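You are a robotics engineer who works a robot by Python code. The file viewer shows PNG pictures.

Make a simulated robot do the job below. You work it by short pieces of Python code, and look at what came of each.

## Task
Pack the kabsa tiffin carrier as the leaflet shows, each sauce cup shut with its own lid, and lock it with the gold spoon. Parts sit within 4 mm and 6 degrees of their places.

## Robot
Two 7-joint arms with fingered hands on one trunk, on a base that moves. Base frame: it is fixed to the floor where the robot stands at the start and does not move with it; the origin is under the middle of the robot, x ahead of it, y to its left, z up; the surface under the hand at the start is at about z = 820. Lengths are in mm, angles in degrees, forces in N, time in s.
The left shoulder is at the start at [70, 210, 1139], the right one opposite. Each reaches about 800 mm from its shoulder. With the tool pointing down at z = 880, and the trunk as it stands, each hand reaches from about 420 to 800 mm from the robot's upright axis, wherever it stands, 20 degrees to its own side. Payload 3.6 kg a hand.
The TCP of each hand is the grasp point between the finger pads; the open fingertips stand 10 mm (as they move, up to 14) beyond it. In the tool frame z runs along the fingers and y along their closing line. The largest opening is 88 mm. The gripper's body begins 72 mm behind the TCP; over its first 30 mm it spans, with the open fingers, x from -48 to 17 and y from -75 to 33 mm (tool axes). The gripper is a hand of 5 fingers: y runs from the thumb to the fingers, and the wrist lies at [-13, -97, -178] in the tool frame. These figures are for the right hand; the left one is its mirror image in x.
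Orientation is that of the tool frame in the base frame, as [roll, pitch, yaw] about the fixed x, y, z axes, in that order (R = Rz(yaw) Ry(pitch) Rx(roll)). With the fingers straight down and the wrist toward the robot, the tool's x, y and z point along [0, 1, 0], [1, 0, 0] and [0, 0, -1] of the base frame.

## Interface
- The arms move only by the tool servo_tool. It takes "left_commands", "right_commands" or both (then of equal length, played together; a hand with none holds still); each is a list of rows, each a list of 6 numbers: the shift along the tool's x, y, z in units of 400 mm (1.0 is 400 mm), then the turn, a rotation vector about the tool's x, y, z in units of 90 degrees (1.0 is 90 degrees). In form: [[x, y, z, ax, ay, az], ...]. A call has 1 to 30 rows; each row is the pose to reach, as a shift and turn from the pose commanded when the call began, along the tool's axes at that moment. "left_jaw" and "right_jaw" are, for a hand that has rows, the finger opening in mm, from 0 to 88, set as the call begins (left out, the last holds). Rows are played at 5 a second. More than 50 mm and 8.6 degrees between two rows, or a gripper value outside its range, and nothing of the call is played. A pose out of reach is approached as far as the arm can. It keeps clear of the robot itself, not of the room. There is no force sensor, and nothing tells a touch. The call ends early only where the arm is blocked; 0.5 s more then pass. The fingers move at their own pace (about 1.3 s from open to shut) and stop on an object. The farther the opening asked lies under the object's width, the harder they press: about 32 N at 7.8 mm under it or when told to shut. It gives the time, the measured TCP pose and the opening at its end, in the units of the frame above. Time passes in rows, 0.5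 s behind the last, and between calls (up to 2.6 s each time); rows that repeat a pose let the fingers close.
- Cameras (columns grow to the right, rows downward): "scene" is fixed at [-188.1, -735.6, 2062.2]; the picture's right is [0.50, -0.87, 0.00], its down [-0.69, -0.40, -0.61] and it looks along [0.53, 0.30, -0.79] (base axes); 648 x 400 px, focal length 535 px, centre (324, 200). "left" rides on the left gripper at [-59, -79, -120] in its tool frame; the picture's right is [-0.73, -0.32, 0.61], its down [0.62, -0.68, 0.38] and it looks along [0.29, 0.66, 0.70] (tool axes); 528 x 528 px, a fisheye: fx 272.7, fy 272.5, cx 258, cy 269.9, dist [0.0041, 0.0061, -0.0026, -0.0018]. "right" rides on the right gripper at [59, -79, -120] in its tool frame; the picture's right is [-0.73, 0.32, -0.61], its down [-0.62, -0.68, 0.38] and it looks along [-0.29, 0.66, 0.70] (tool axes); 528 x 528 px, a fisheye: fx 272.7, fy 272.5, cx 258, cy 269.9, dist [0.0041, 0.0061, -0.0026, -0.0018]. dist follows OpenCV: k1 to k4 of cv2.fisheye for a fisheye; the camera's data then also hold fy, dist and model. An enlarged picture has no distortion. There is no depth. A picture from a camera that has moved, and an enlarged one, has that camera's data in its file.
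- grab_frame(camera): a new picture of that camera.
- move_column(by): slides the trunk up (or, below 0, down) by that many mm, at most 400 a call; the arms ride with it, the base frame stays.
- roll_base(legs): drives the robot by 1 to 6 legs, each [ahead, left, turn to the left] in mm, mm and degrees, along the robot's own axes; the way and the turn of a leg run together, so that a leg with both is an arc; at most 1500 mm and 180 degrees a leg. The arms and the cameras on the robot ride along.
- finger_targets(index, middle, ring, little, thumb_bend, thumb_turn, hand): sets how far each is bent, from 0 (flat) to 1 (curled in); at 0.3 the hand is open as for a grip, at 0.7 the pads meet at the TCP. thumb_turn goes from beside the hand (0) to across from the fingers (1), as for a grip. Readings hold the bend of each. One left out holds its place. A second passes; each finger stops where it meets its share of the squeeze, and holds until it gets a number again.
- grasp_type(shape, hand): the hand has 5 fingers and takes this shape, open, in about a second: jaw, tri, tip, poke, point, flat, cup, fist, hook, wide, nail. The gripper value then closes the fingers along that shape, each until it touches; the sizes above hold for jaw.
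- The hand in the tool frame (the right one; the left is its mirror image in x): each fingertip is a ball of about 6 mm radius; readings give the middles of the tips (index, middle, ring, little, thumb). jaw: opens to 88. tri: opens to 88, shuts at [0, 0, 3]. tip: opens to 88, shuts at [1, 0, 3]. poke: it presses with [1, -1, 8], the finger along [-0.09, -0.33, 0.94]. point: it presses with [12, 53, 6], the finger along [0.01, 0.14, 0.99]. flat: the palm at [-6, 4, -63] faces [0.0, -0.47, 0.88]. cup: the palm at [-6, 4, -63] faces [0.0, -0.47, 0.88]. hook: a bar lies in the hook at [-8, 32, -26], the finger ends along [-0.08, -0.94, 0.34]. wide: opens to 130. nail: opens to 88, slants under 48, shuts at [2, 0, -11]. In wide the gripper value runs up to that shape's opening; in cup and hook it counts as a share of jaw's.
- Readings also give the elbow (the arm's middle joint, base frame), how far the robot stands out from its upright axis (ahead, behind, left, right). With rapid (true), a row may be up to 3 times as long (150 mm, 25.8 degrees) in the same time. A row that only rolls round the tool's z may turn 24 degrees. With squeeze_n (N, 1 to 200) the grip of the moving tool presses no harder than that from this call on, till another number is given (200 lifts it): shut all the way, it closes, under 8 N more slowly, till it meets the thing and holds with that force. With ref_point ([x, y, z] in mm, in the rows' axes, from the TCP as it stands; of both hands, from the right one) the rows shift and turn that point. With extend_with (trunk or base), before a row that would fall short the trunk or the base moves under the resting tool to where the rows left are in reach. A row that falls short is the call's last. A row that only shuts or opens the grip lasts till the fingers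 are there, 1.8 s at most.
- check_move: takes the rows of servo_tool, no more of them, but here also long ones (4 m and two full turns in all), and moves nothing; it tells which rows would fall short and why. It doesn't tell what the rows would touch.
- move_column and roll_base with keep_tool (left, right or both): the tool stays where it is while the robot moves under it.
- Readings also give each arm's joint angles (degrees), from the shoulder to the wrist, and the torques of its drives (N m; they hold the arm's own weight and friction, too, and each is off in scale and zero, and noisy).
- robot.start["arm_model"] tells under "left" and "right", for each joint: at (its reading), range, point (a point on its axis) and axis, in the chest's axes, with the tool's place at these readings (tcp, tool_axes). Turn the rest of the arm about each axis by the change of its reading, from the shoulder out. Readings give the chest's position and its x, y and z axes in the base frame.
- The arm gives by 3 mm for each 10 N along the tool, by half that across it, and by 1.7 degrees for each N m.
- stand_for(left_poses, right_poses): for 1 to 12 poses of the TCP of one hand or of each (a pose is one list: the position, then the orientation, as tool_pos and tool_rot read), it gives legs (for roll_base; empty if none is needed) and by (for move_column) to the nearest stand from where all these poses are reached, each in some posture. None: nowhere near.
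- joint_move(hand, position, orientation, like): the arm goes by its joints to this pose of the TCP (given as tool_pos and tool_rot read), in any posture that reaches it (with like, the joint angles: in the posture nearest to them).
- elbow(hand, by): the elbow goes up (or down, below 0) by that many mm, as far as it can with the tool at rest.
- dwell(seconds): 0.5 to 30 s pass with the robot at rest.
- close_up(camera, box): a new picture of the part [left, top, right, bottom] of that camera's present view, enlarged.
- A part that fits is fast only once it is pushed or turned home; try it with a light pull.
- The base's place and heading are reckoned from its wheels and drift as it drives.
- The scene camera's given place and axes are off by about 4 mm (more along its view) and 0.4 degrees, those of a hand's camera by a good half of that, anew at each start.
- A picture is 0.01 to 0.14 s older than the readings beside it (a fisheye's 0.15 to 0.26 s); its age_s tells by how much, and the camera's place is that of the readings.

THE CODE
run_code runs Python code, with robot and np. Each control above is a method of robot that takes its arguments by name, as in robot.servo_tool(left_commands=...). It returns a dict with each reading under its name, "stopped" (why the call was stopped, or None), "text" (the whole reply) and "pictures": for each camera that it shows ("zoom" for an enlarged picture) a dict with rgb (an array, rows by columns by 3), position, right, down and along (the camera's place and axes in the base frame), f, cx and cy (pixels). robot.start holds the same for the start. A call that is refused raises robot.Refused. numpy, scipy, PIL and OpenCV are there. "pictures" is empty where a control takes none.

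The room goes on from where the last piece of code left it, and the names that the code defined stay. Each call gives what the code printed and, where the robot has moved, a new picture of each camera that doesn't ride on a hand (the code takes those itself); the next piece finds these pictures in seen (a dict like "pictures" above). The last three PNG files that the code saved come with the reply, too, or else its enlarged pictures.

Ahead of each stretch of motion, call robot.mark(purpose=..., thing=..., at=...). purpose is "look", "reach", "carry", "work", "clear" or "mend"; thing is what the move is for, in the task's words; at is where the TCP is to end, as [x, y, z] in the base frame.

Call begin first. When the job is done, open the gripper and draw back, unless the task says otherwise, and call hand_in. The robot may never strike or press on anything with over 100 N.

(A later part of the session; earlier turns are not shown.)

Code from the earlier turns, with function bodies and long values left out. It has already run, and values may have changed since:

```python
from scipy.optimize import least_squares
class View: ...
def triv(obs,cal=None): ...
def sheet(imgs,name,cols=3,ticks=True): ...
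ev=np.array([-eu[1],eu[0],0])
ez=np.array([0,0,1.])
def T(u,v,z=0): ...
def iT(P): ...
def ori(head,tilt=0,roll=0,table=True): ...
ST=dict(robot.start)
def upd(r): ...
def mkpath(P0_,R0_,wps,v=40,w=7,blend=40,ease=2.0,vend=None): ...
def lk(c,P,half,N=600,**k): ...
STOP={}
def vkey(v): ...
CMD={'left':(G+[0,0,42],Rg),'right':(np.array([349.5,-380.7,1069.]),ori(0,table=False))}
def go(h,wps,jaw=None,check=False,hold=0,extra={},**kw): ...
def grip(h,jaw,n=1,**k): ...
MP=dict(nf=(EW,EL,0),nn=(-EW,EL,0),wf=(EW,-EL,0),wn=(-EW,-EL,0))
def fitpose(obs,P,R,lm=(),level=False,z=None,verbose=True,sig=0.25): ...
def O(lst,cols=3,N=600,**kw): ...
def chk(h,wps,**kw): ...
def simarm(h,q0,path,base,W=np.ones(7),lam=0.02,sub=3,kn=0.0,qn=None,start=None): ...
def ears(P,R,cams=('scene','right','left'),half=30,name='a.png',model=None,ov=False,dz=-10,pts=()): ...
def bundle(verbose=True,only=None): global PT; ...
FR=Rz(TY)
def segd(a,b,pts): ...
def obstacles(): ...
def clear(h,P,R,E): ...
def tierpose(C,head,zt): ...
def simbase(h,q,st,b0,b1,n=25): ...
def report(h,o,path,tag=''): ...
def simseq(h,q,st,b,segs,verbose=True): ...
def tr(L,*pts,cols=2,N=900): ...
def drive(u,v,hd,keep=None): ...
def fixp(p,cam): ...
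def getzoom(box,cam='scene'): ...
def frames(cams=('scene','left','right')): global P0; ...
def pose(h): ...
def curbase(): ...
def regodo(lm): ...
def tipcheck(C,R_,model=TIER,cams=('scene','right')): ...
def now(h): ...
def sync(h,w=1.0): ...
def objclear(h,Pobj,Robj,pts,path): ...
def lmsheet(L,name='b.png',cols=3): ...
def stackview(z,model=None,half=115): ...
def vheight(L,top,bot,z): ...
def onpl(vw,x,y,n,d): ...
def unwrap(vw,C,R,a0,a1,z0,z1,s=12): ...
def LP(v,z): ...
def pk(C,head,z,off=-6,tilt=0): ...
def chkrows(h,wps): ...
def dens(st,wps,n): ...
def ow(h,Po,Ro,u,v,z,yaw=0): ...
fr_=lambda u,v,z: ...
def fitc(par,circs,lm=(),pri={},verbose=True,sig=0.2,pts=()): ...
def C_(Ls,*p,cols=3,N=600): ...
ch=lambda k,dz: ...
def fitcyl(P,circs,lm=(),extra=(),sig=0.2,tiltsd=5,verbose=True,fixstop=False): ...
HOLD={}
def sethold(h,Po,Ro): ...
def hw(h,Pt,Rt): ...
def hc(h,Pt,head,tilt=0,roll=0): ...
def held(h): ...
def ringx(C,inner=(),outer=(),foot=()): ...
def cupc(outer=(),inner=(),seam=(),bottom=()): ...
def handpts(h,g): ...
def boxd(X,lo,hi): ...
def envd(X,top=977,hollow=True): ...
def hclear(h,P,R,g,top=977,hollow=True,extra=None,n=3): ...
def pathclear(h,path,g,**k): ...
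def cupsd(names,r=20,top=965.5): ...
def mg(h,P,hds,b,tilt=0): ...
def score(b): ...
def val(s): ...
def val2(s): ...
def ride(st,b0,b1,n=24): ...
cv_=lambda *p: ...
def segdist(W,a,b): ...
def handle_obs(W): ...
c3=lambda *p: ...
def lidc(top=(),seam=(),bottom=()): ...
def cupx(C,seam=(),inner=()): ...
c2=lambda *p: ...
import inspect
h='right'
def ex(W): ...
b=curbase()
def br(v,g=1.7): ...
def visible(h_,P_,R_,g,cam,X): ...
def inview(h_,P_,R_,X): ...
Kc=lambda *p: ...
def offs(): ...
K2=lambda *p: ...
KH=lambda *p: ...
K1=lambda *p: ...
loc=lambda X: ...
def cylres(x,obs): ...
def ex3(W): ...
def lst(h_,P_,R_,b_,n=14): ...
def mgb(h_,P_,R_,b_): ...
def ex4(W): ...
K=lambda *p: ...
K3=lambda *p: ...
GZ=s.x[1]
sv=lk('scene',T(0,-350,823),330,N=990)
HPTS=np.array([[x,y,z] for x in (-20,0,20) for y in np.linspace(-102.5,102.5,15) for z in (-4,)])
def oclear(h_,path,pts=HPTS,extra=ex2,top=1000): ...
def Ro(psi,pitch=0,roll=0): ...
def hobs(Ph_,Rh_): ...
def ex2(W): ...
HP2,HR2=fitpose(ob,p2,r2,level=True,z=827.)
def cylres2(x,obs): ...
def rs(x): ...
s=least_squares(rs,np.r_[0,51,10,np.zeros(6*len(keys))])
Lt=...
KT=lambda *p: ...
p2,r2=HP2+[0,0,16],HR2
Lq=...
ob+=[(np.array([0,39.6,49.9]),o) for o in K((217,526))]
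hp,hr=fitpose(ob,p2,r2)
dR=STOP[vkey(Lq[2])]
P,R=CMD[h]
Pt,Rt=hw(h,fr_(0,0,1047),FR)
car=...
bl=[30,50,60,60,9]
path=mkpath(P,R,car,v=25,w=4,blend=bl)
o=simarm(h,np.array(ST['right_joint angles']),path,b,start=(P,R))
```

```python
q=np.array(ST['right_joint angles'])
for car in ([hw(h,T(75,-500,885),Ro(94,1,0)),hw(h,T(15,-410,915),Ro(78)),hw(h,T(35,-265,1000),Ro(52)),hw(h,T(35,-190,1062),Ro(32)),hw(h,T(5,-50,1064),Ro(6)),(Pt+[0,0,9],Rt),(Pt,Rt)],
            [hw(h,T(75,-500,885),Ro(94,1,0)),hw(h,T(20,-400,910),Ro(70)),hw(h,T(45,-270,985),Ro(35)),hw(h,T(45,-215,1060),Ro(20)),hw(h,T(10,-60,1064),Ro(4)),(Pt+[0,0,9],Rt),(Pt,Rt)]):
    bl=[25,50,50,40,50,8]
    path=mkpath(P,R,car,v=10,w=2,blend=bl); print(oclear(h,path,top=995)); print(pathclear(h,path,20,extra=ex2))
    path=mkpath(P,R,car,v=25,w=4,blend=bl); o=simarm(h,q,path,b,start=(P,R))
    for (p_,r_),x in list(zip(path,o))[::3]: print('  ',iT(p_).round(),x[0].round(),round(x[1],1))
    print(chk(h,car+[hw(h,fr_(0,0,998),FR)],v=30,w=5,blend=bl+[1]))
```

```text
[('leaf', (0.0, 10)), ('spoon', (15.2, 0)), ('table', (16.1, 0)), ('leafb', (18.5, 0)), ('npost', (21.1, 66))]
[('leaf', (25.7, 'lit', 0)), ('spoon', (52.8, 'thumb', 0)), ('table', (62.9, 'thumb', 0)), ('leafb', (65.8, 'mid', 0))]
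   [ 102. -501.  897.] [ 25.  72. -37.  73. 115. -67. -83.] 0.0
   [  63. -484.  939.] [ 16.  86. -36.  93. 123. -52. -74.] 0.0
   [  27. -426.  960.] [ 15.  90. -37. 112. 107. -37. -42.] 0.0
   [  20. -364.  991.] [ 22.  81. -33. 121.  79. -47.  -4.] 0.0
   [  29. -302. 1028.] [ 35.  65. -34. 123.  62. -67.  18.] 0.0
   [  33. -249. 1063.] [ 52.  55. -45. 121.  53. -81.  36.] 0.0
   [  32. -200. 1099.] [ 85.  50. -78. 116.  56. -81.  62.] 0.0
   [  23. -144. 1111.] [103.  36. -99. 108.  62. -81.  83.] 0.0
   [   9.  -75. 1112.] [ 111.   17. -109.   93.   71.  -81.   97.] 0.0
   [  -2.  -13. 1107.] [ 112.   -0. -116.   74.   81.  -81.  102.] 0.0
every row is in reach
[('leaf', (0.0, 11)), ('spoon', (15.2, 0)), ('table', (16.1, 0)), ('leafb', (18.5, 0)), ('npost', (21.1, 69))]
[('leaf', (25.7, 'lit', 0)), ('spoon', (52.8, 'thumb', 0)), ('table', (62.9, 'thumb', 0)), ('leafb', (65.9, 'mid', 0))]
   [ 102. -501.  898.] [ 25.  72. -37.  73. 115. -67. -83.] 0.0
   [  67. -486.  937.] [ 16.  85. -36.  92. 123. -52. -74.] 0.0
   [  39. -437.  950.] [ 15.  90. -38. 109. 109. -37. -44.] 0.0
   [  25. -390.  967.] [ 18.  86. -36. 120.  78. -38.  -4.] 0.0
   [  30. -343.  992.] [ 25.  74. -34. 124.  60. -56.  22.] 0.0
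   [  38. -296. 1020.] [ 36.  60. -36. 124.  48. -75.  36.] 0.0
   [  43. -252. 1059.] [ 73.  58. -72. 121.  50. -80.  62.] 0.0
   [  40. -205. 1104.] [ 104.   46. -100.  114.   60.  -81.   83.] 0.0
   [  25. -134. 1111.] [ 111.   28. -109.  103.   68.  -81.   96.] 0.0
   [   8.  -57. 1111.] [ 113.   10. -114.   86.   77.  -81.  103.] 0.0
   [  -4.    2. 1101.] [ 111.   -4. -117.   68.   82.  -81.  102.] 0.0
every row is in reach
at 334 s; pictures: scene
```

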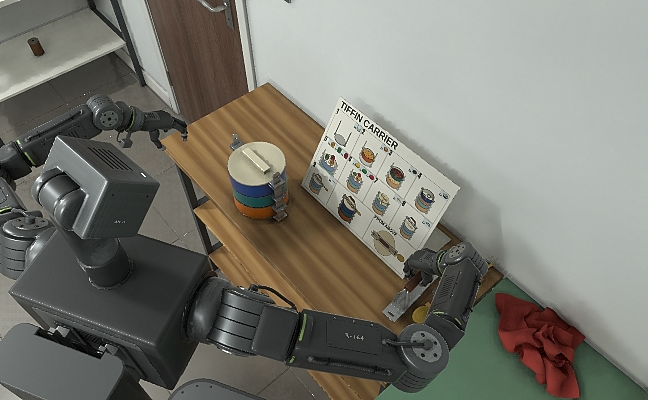

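```python
car=[hw(h,T(90,-502,868),Ro(96,1,1)),hw(h,T(20,-495,895),Ro(91)),hw(h,T(15,-390,935),Ro(74)),hw(h,T(35,-265,1003),Ro(50)),hw(h,T(35,-195,1063),Ro(32)),hw(h,T(5,-50,1064),Ro(6)),(Pt+[0,0,9],Rt),(Pt,Rt)]
bl=[15,35,50,50,40,50,8]
path=mkpath(P,R,car,v=8,w=2,blend=bl); print(oclear(h,path,top=995)); print(pathclear(h,path,20,extra=ex2))
p,r=HOLD[h]; W=np.concatenate([iT((HPTS@r.T+p)@R_.T+P_) for P_,R_ in path]); print({k:round(float(v.min()),1) for k,v in envd(W,995,False).items()})
path=mkpath(P,R,car,v=22,w=3.5,blend=bl,ease=4); o=simarm(h,q,path,b,start=(P,R)); print(len(path))
for (p_,r_),x in list(zip(path,o))[::4]: print('  ',iT(p_).round(),x[0].round(),round(x[1],1))
print(chk(h,car+[hw(h,fr_(0,0,998),FR)],v=30,w=5,blend=bl+[1]))
```

```text
[('spoon', (14.9, 0)), ('leaf', (15.1, 10)), ('table', (15.8, 0)), ('leafb', (18.3, 0)), ('npost', (21.1, 85))]
[('leaf', (25.4, 'lit', 0)), ('spoon', (52.5, 'thumb', 0)), ('table', (62.5, 'thumb', 0)), ('leafb', (65.6, 'mid', 0))]
{'tier': 48.0, 'ears': 52.0, 'npost': 21.1, 'wpost': 21.1, 'leaf': 15.1, 'wall': 126.9}
37
   [ 104. -502.  895.] [ 26.  71. -37.  72. 114. -67. -84.] 0.0
   [  57. -500.  929.] [ 14.  87. -36.  92. 127. -53. -80.] 0.0
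   [  17. -455.  960.] [  8.  98. -35. 112. 124. -33. -61.] 0.0
   [  17. -378.  992.] [  8.  83. -20. 121.  82. -46.  -9.] 0.0
   [  27. -305. 1030.] [ 30.  62. -26. 123.  60. -72.  17.] 0.0
   [  33. -243. 1072.] [ 60.  56. -54. 121.  53. -80.  43.] 0.0
   [  30. -183. 1109.] [ 95.  46. -90. 114.  59. -80.  71.] 0.0
   [  15. -109. 1112.] [ 108.   26. -105.  101.   66.  -81.   92.] 0.0
   [   0.  -29. 1109.] [ 112.    4. -114.   79.   78.  -81.  102.] 0.0
   [  -4.    2. 1096.] [ 110.   -4. -117.   68.   82.  -81.  102.] 0.0
every row is in reach
at 334 s; pictures: scene
```

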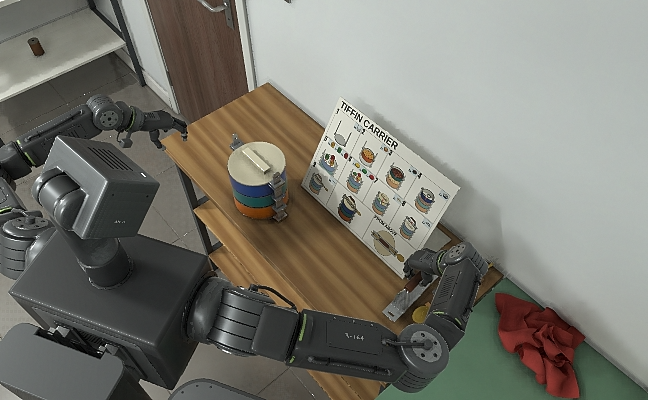

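```python
kw=dict(v=29.5,w=4.8,blend=bl,ease=4); n=len(mkpath(P,R,car,**kw)); print(n)
assert n<=30
go(h,car,**kw); upd(robot.dwell(seconds=0.6)); print(ST['right_fingertips'])
frames(); P,R=now(h); p2,r2=held(h)
Lq=ears(p2,r2,cams=('scene','right','left'),half=36,dz=-12); sheet([lk(c,P,50,N=660) for c in ('left','right')],'b.png',2)
```

```text
28
right T [  -3.3    5.  1094.3] rot [178.5, 1.4, 70.1] gap 14.2 q [111.2, -4.2, -117.8, 69.2, 82.6, -79.8, 103.1] t 341.0 stopped None
  meas-cmd [ 0.2  2.7 -1.4] [0.09, -0.11, 0.13]
[[6.9, 13.5, 4.5], [-6.7, 14.0, 3.0], [-20.3, -4.9, -47.2], [-30.9, -6.9, -52.0], [0.2, -14.7, 3.1]]
now [  -4.7    4.2 1093.7] now-cmd [-1.1  1.8 -1.9] [0.07, -0.05, -0.02]
at 342 s; pictures: scene, a.png, b.png
```

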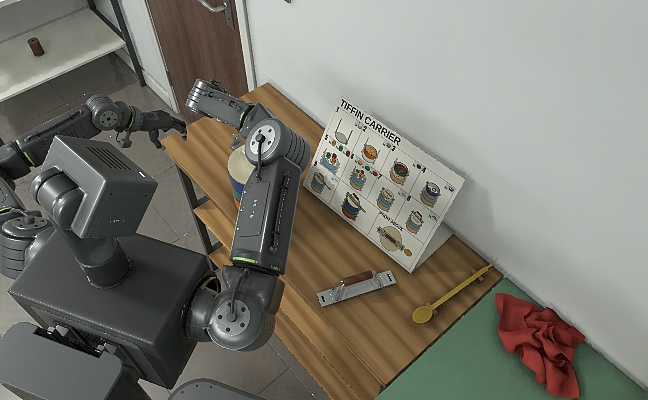

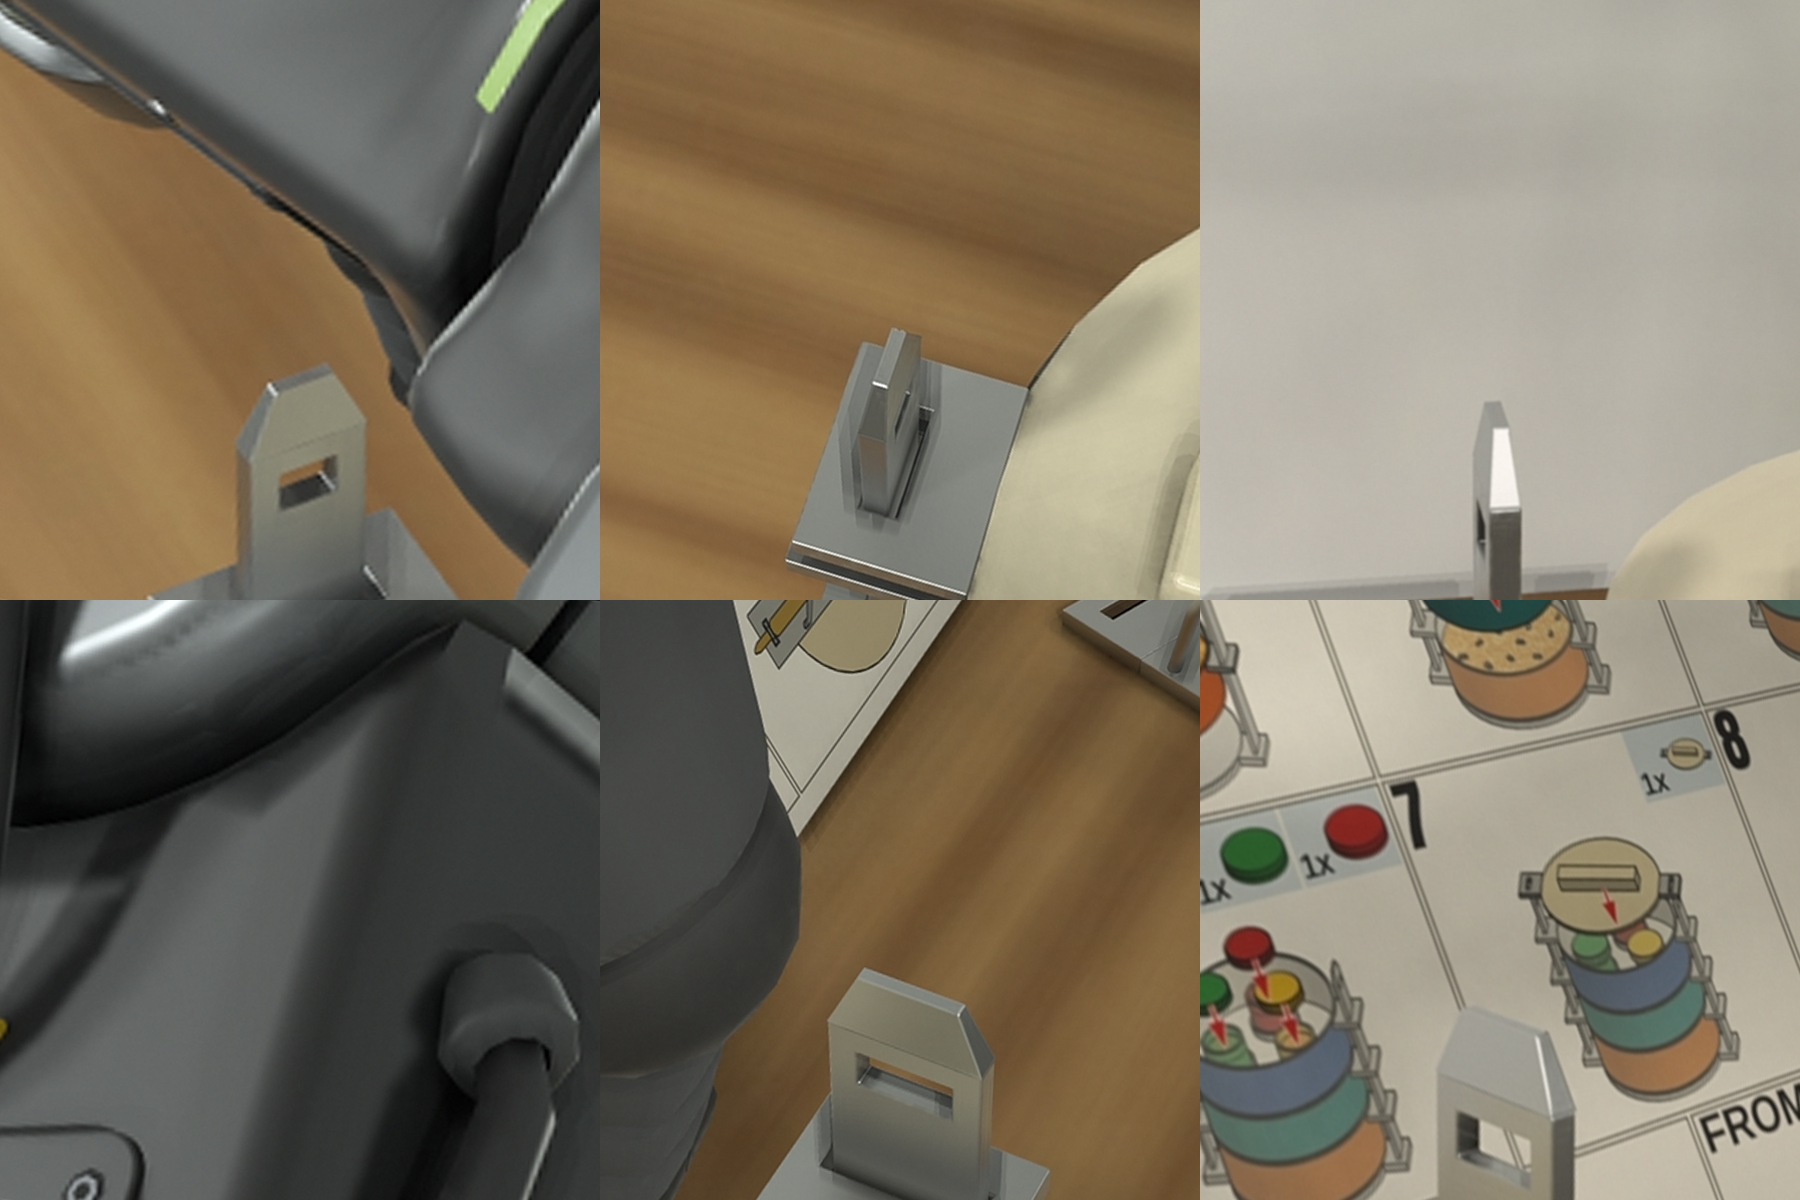

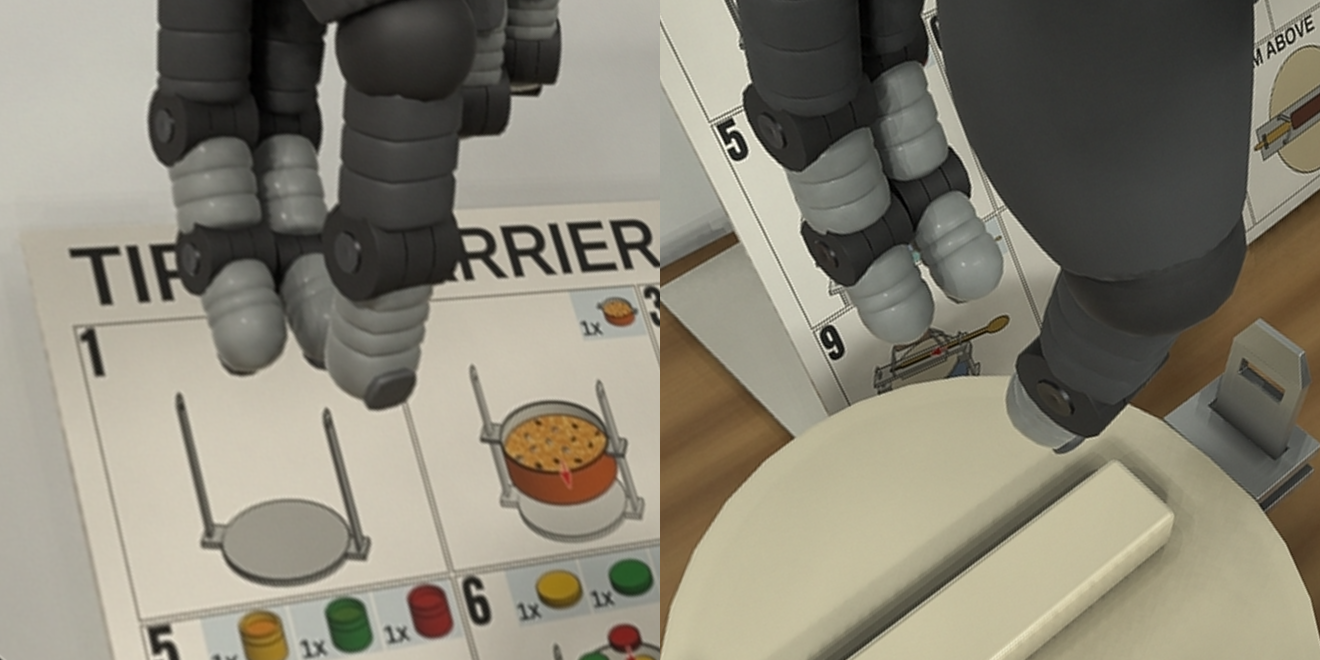

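```python
frames()
Lq=[lk('scene',T(10,-410,845),125,N=990),lk('left',T(10,-410,845),125,N=990)]; sheet(Lq,'a.png',2)
Lb=[lk('scene',T(150,-330,900),330,N=990),lk('right',T(10,-410,845),125,N=990)]; sheet(Lb,'b.png',2)
```

```text
at 342 s; pictures: a.png, b.png
```

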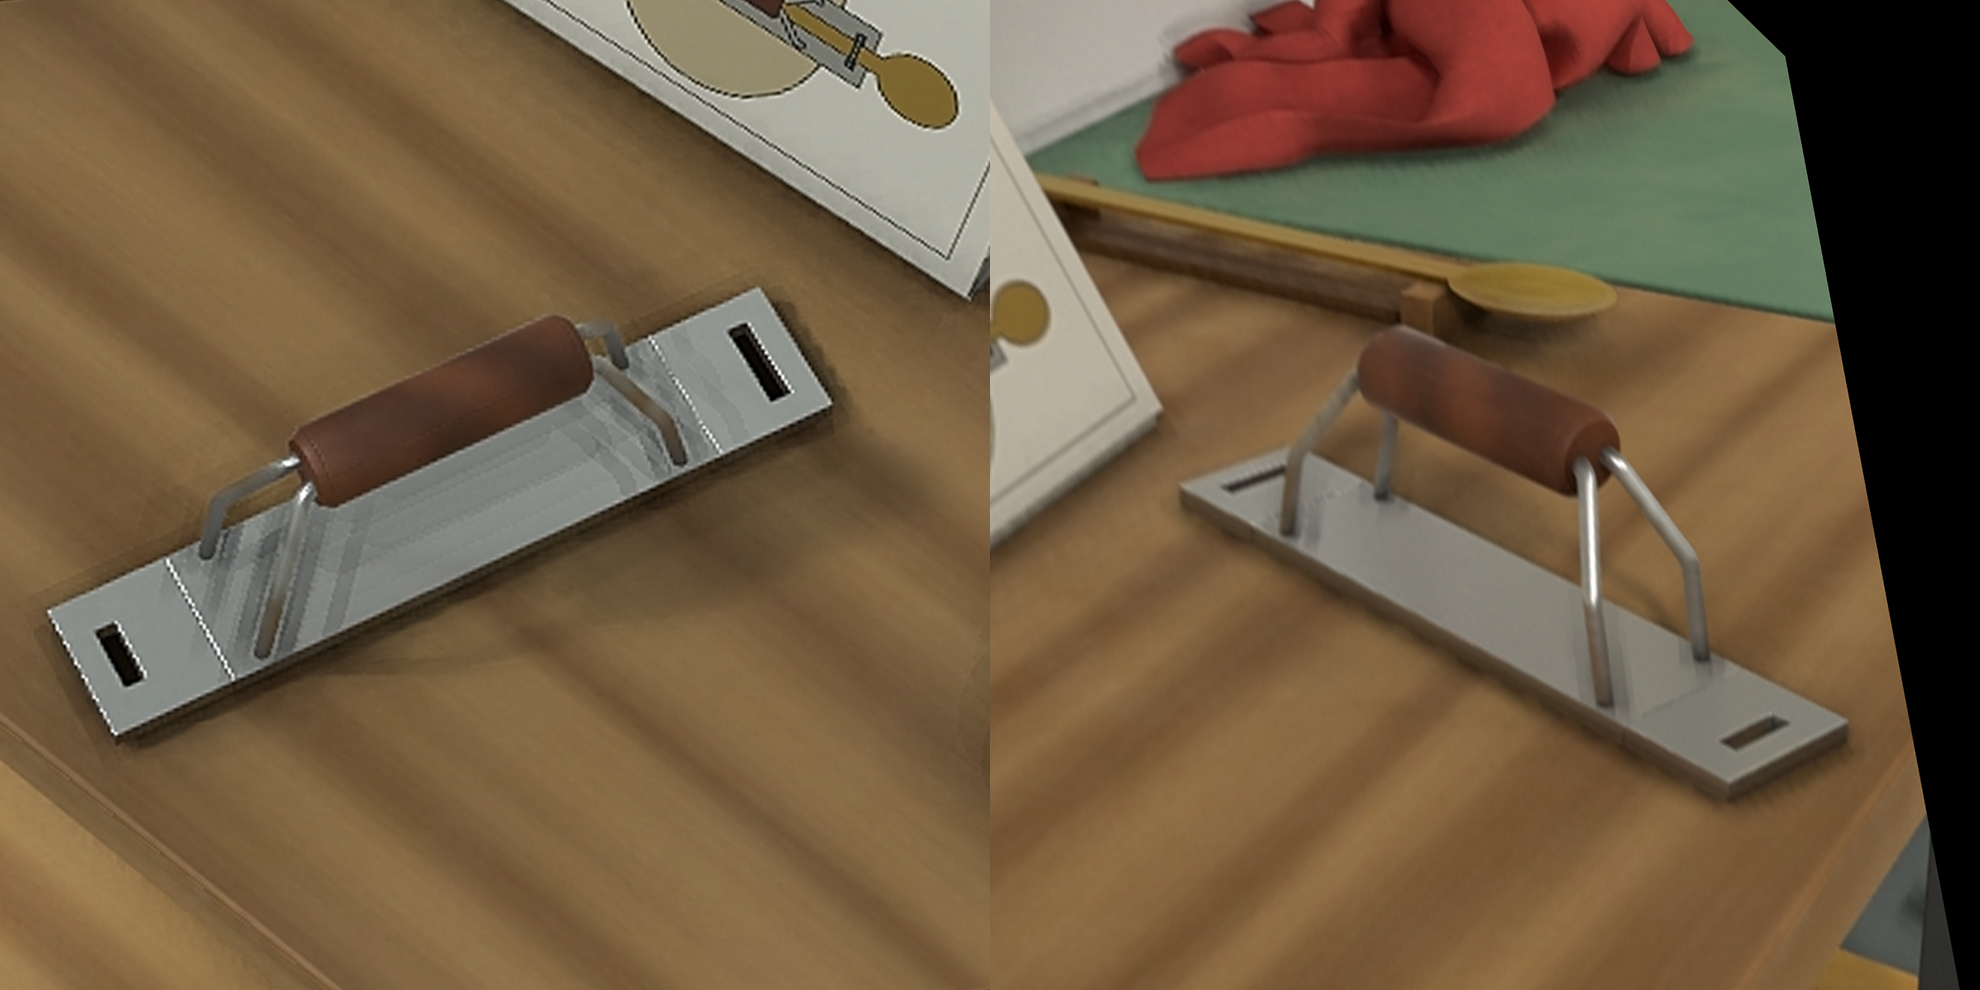

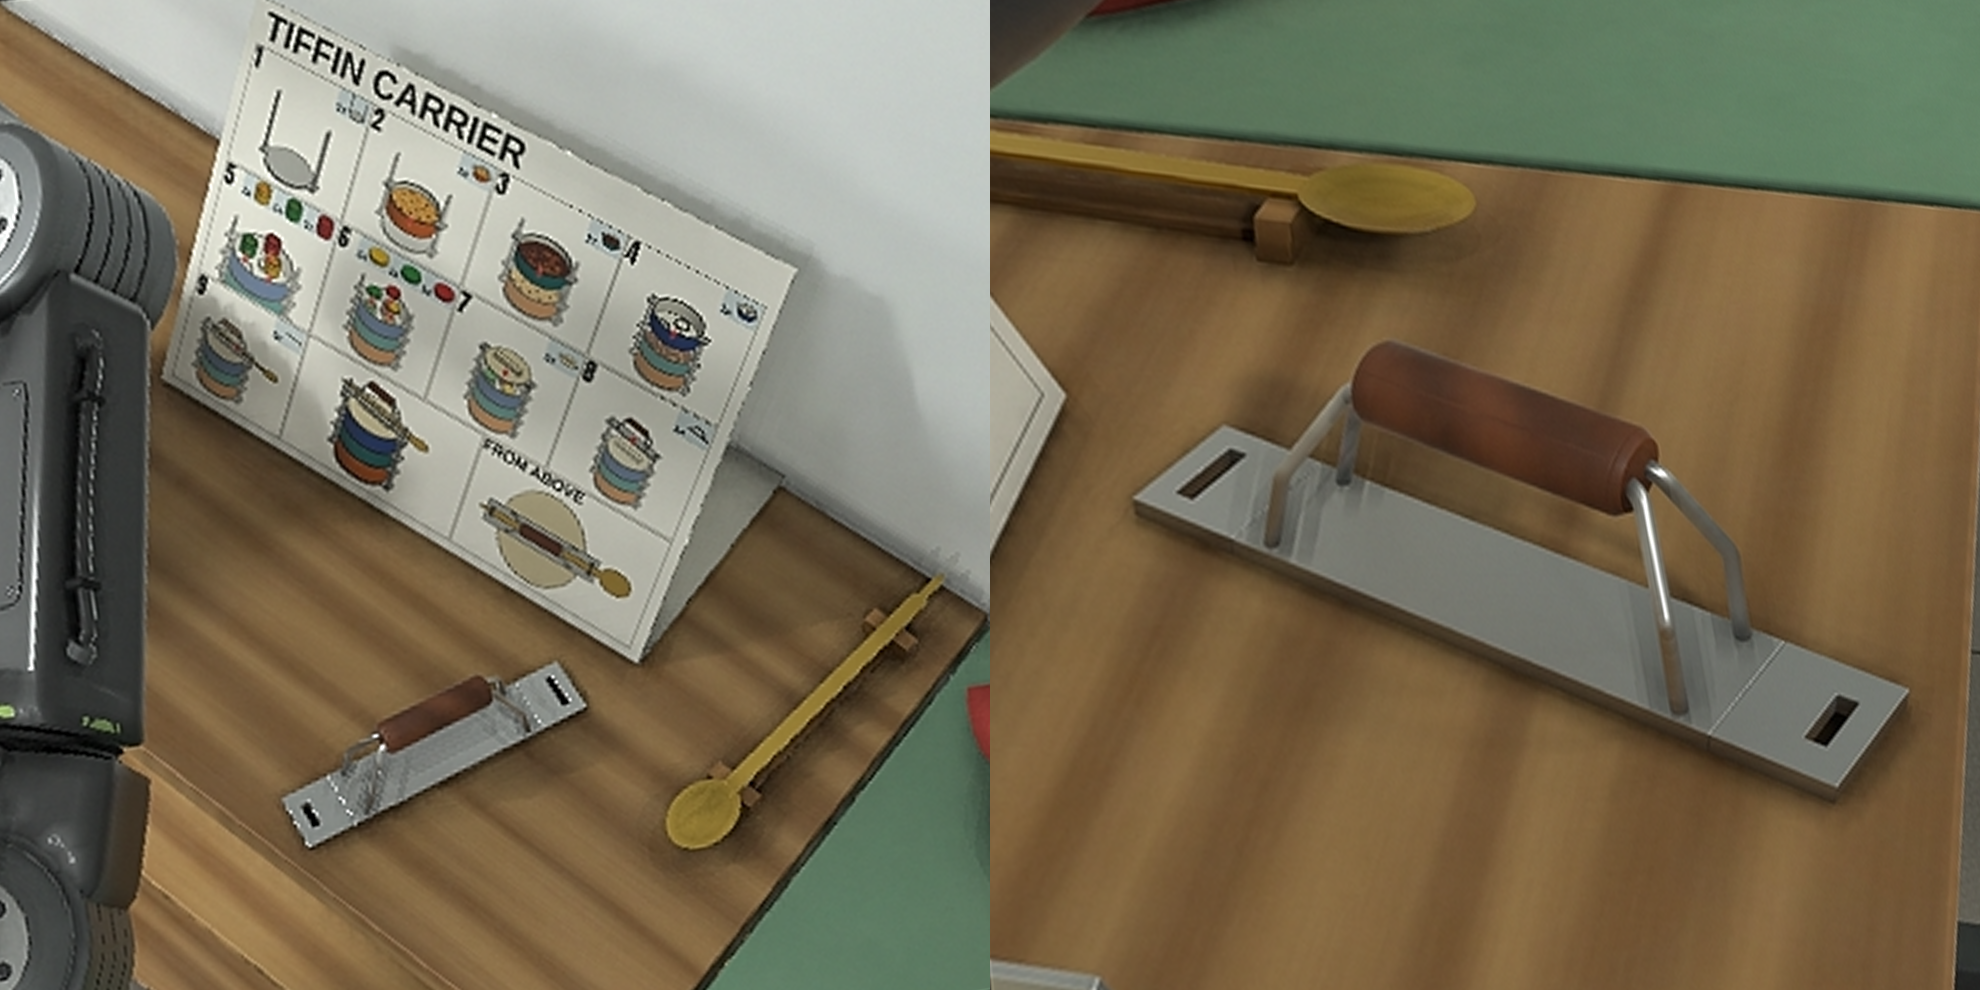

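```python
ob=O(Lq,cols=2,N=990,hnf=[(48,611),(1729,781)],hnn=[(116,736),(1848,720)],hwf=[(759,288),(1181,485)],hwn=[(832,404)])+O(Lb,cols=2,N=990,hnf=[(1836,786)],hnn=[(1908,690)],hwf=[(1133,496)],hwn=[(1226,425)])
HP3,HR3=fitpose(ob,T(0,-410,827),Ro(70),level=True,z=827.)
KB=lambda *p: C_(Lb,*p,cols=2,N=990)
print('front right',iT(onpl(*C_(Lq,(968,298),cols=2,N=990)[0],ez,823)).round(1),'was (116.7,-455.7)')
print('front left',iT(onpl(*KB((161,383))[0],ez,823)).round(1),'rear right',iT(onpl(*KB((784,480))[0],ez,824)).round(1),'was (307.6,-455)')
print('top right',iT(onpl(*KB((798,268))[0],ez,1087)).round(1))
print('old front left',iT(onpl(sv,306,131,ez,823)).round(1),'old top right',iT(onpl(sv,943,113,ez,1087)).round(1),'old fr',iT(onpl(sv,731,486,ez,823)).round(1))
print('spoon tip',iT(onpl(*KB((943,575))[0],ez,840.3)).round(1))
```

```text
pose [   6.1 -396.1  827. ] roll,pitch,yaw [0.0, 0.0, 68.49] sd [0.14, 0.13, 50.0, 50.0, 50.0, 0.06] 
 res [0.1, -0.2, -0.2, 0.1, 0.2, 0.1, 0.2, -0.1, -0.4, -0.1, -0.1, -0.1, -0.0, 0.5, -0.3, 0.2, 0.1, -0.3, 0.2, 0.4, -0.1, -0.2] [('left', [-0.97, -0.49, 0.51, 0.02, -0.15, -0.15]), ('right', [0.4, -0.71, 1.0, 0.14, -0.02, -0.12])]
front right [ 144.5 -457.4  823. ] was (116.7,-455.7)
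front left [116.3 -41.  823. ] rear right [ 330.7 -449.4  824. ] was (307.6,-455)
top right [ 293.4 -449.9 1087. ]
old front left [116.9 -34.2 823. ] old top right [ 261.7 -457.  1087. ] old fr [ 116.9 -456.1  823. ]
spoon tip [ 322.1 -584.2  840.3]
at 342 s; pictures: none, as the robot has not moved
```

```python
GZ=49.8; psi=68.5; Rn=ori(psi,0,0); G3=HP3+[0,0,GZ]
Pn=G3+[0,0,-5.5]+0.5*Rn[:,1]
sync(h,0.5); P,R=CMD[h]
wps=[(T(20,-120,1092),ori(16,0)),(T(30,-270,1030),ori(48,0)),(Pn+[0,0,75]+15*ev,ori(66,0)),(Pn+[0,0,14],Rn)]; bl=[60,60,35]
fo=hobs(HP3,HR3); path=mkpath(P,R,wps,v=10,w=2,blend=bl); print(pathclear(h,path,36,extra=fo,top=995)); print(hclear(h,Pn,Rn,36,extra=fo),hclear(h,Pn,Rn,14,extra=fo))
kw=dict(v=30,w=5,blend=bl,ease=4); print(len(mkpath(P,R,wps,**kw)),chk(h,wps+[(Pn,Rn)],v=30,w=5,blend=bl+[1]))
robot.mark(purpose='mend',thing='handle',at=Pn.tolist())
go(h,wps,jaw=38,hold=1,**kw)
frames(); P,R=now(h)
Lq=[lk(c,G3,50,N=660) for c in ('scene','left','right')]+[lk('right',HP3+92*HR3[:,1],34,N=660),lk('left',HP3+92*HR3[:,1],40,N=660),lk('right',HP3-88*HR3[:,1],36,N=660)]
sheet([br(v,1.4) for v in Lq],'a.png',3); print(ST['right_fingertips'])
```

```text
now [  -4.7    4.2 1093.7] now-cmd [-1.1  1.8 -1.9] [0.07, -0.05, -0.02]
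[('grip', (7.8, 'thumb', 51)), ('wire', (30.1, 'ring', 51)), ('plate', (49.4, 'thumb', 51)), ('table', (53.6, 'idx', 51))]
[(4.3, 'grip', 'ring'), (18.0, 'wire', 'ring'), (35.4, 'plate', 'thumb')] [(-1.2, 'grip', 'thumb'), (18.0, 'wire', 'ring'), (35.3, 'plate', 'idx')]
22 every row is in reach
right T [   6.7 -394.8  884.1] rot [-179.8, -0.1, 139.8] gap 34.8 q [86.3, 81.5, -122.8, 113.2, 77.2, -20.1, -5.6] t 347.2 stopped None
  meas-cmd [ 0.4  0.8 -1.2] [-0.15, 0.17, -0.06]
now [   6.1 -395.7  884.8] now-cmd [-0.2 -0.1 -0.5] [-0.02, 0.17, -0.03]
[[7.8, 23.9, 3.8], [-6.9, 24.9, 4.6], [-20.3, -4.9, -47.2], [-30.9, -6.9, -52.0], [-0.3, -26.7, 3.2]]
at 347 s; pictures: scene, a.png
```

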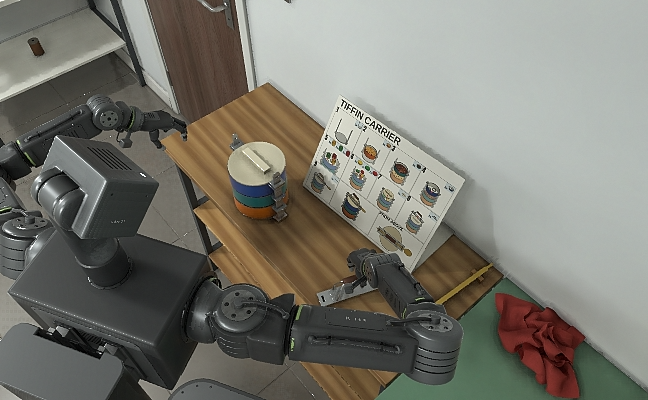

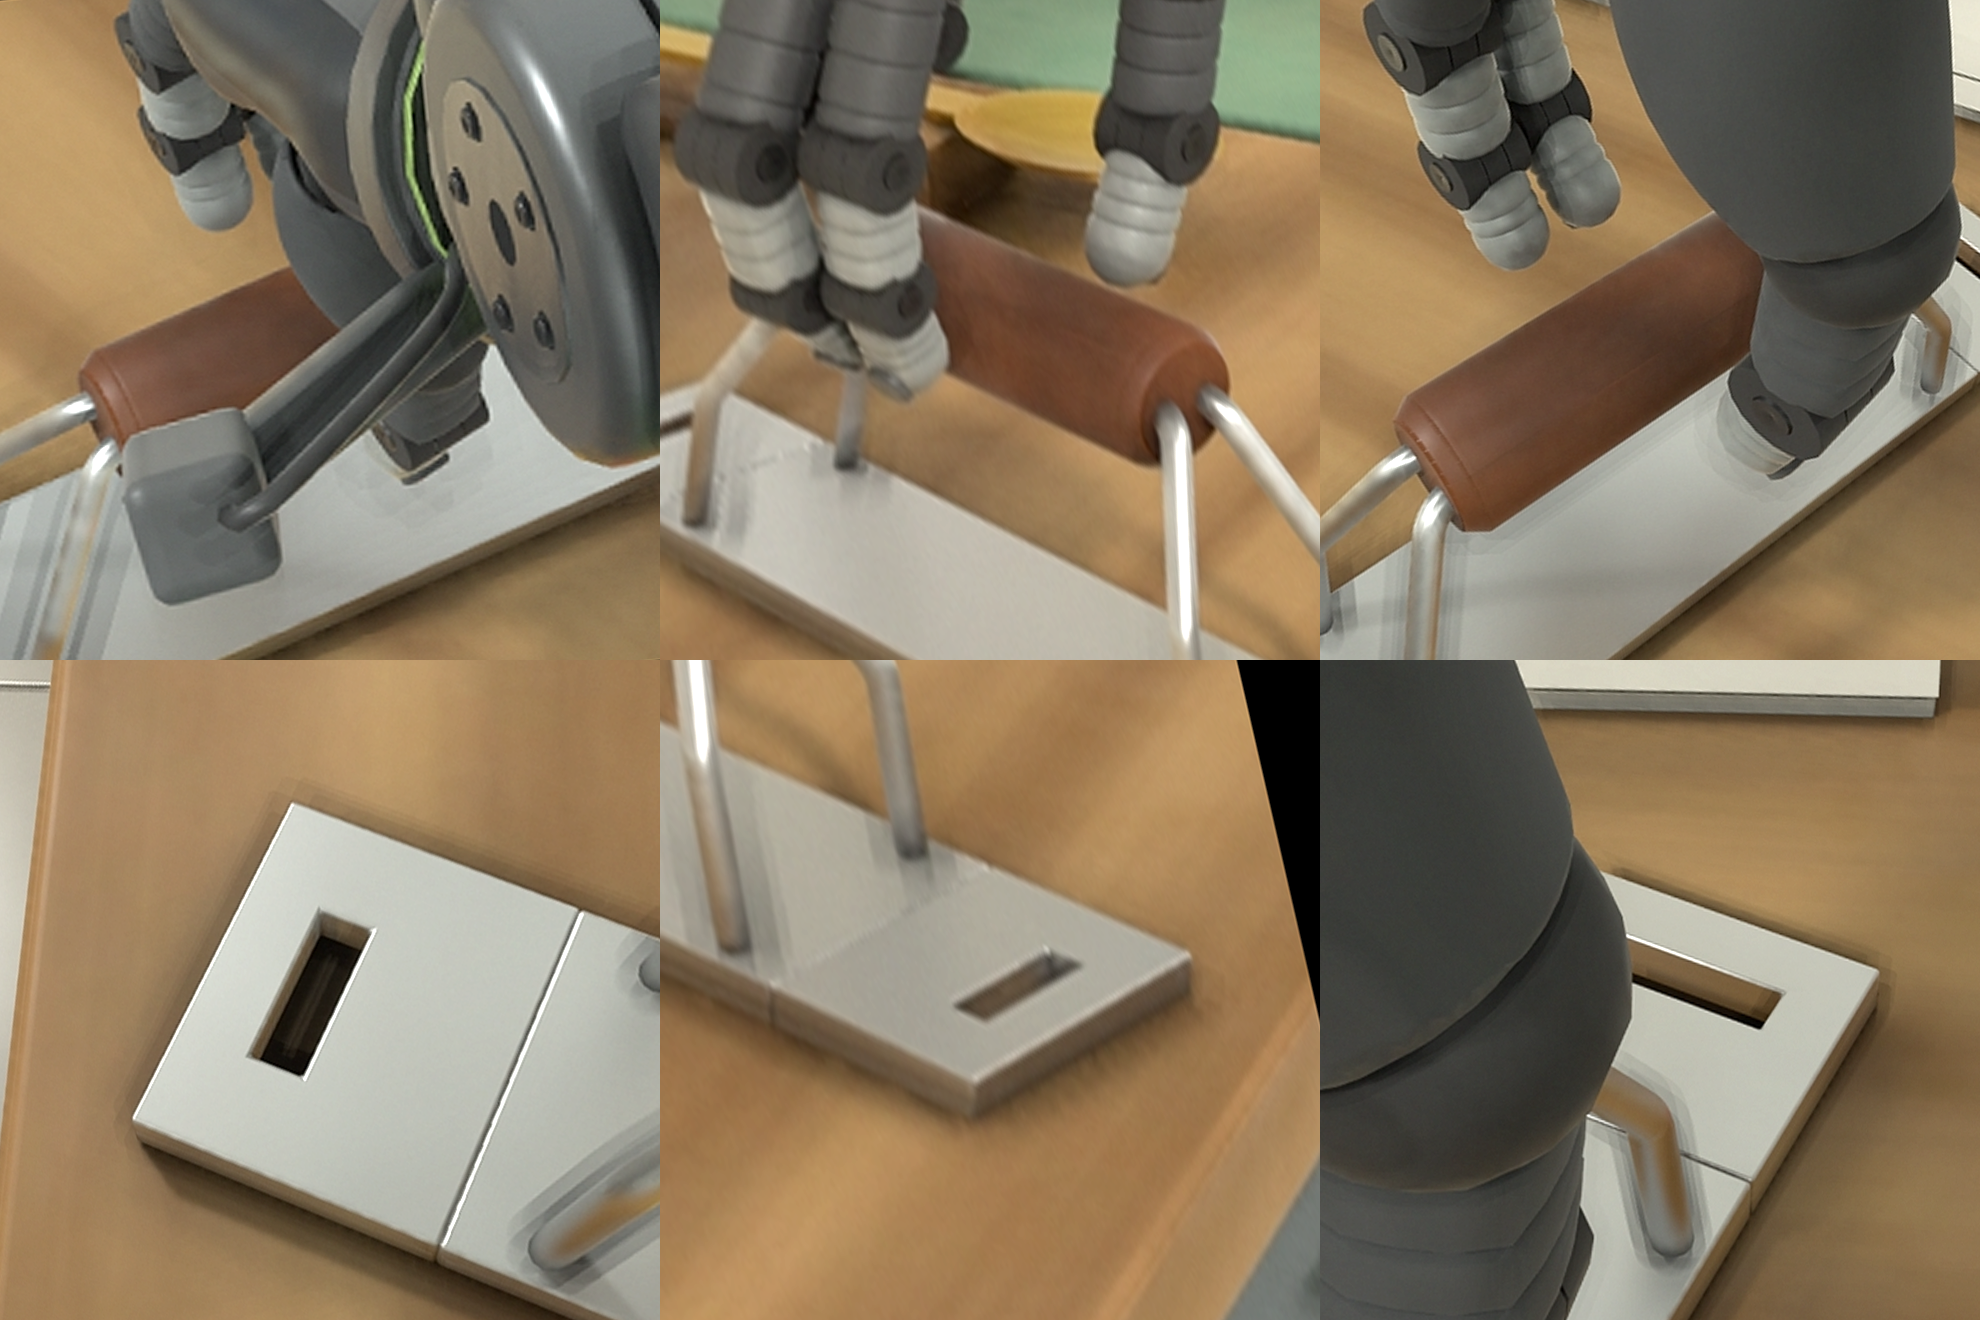

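```python
def regfit(Ph_,Rh_,ob,gob,gz0=50):
    lmk=[(Ph_+Rh_@np.array(MP[m],float),o) for m,o in ob]; keys=sorted({vkey(o[0]) for _,o in lmk})
    def cyl(x):
        out=[]
        for v,a,b_ in gob:
            o,d=v.ray(a,b_); C=Ph_+Rh_@[x[0],0,x[1]]; n=np.cross(d,Rh_[:,1]); out.append(abs((C-o)@n)/np.linalg.norm(n)-x[2])
        return out
    def rs(x):
        for i,k in enumerate(keys): STOP[k]=x[3+6*i:9+6*i].copy()
        out=[]
        for X,(v,a_,b_) in lmk: out+=list((v.proj(X).ravel()-[a_,b_])*np.linalg.norm(X-v.pos0)/v.f/.25)
        return np.r_[out,np.array(cyl(x[:3]))/.25,x[0]/.3,x[3:]/np.tile([1.2,1.2,1.2,.12,.12,.12],len(keys))]
    s=least_squares(rs,np.r_[0,gz0,10,np.zeros(6*len(keys))]); rs(s.x); print(s.x.round(2).tolist(),(s.fun[:-1-6*len(keys)]*.25).round(1).tolist()); return s.x
ob=O(Lq,N=660,hnf=[(292,803),(975,1083)],hnn=[(133,1119),(1189,953)],hwn=[(1880,970)],s_nfo=[(319,908)],s_nfi=[(377,928),(954,1005)],s_nni=[(305,1080),(1047,949)],s_nno=[(246,1056),(1084,964)],s_wno=[(1786,992)],s_wni=[(1763,1028)])
gob2=K((100,347),(200,303),(290,266),(950,218),(1070,270),(1185,322),(960,378),(1050,420),(1140,460),(1412,395),(1560,304),(1715,214),(1498,527),(1620,446),(1740,366))
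x=regfit(HP3,HR3,ob,gob2)
for nm,pp in (('idx',((216,194),(910,355),(1513,234))),('thumb',((1129,245),(1758,436))),):
    X,r=triv(K(*pp)); print(nm,np.round((X-HP3)@HR3-[x[0],0,x[1]],1),r)
dR=STOP[vkey(Lq[2])]; print('axis in tool',np.round((HP3+HR3@[x[0],0,x[1]]-P-dR[:3])@R,1),np.round((HP3+HR3@[x[0],0,x[1]]-P)@R,1))
```

```text
[-0.12, 50.43, 10.89, -1.46, 0.1, 1.36, -0.06, -0.15, -0.03, 1.1, 0.1, 2.65, -0.04, -0.09, -0.1] [0.2, -0.3, -0.2, -0.3, -0.1, 0.4, 0.4, 0.0, 0.2, 0.1, 0.1, 0.3, -0.4, 0.3, -0.5, -0.0, -0.1, -0.1, 0.2, -0.0, 0.3, 0.1, 0.1, 0.2, -0.0, 0.2, -0.1, 0.2, 0.4, 0.5, 0.2, -0.1, -0.0, -0.3, 0.0, -0.1, -0.4, -0.3, -0.0, -0.4, -0.1, 0.1, 0.3]
idx [26.1  6.3  4.7] [0.25, 0.2, 0.4]
thumb [-24.3   0.6   5.7] [1.22, 1.22]
axis in tool [ 0.6 -1.2 10.1] [-0.2 -0.5  7.4]
at 347 s; pictures: none, as the robot has not moved
```

```python
P,R=CMD[h]
go(h,[(P-[0,0,14.5]+0.3*R[:,0],R)],v=5,ease=1.5)
grip(h,13.5,n=1,squeeze_n=25)
robot.mark(purpose='carry',thing='handle',at=fr_(0,0,1042).tolist())
P,R=CMD[h]; go(h,[(P+[0,0,18],R)],v=3.5,ease=2,hold=3); print(ST['right_fingertips'])
frames(); P,R=now(h); p2,r2=HP3+[0,0,18],HR3
Lq=[lk(c,p2+[0,0,GZ],50,N=660) for c in ('scene','left','right')]+[lk('right',p2+92*r2[:,1],34,N=660),lk('left',p2+92*r2[:,1],40,N=660),lk('right',p2-88*r2[:,1],36,N=660)]
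sheet([br(v,1.4) for v in Lq],'a.png',3)
```

```text
right T [   7.5 -395.3  870.5] rot [-179.8, -0.1, 139.8] gap 34.8 q [84.2, 79.9, -123.3, 111.5, 75.5, -17.6, -4.2] t 348.7 stopped None
  meas-cmd [ 1.5  0.2 -0.3] [-0.15, 0.17, -0.06]
right T [   7.8 -395.4  870. ] rot [-179.8, -0.1, 139.8] gap 11.2 q [84.1, 79.9, -123.3, 111.4, 75.3, -17.5, -4.0] t 350.1 stopped None
[[7.8, 7.9, 1.6], [-7.7, 4.1, 0.0], [-20.6, -6.1, -49.7], [-30.0, -6.7, -55.1], [0.6, -3.0, -1.6]]
right T [   6.1 -397.4  889.7] rot [-179.8, -0.1, 139.8] gap 9.5 q [86.1, 82.4, -121.9, 113.9, 77.7, -21.0, -6.2] t 352.5 stopped None
  meas-cmd [ 0.1 -1.8  0.9] [-0.15, 0.17, -0.06]
[[8.0, 8.5, 3.6], [-8.0, 10.2, 1.5], [-21.1, -6.1, -48.7], [-30.6, -6.7, -53.4], [0.0, -11.9, 1.7]]
now [   5.6 -396.1  888.5] now-cmd [-0.5 -0.6 -0.3] [0.06, 0.14, 0.0]
at 353 s; pictures: scene, a.png
```

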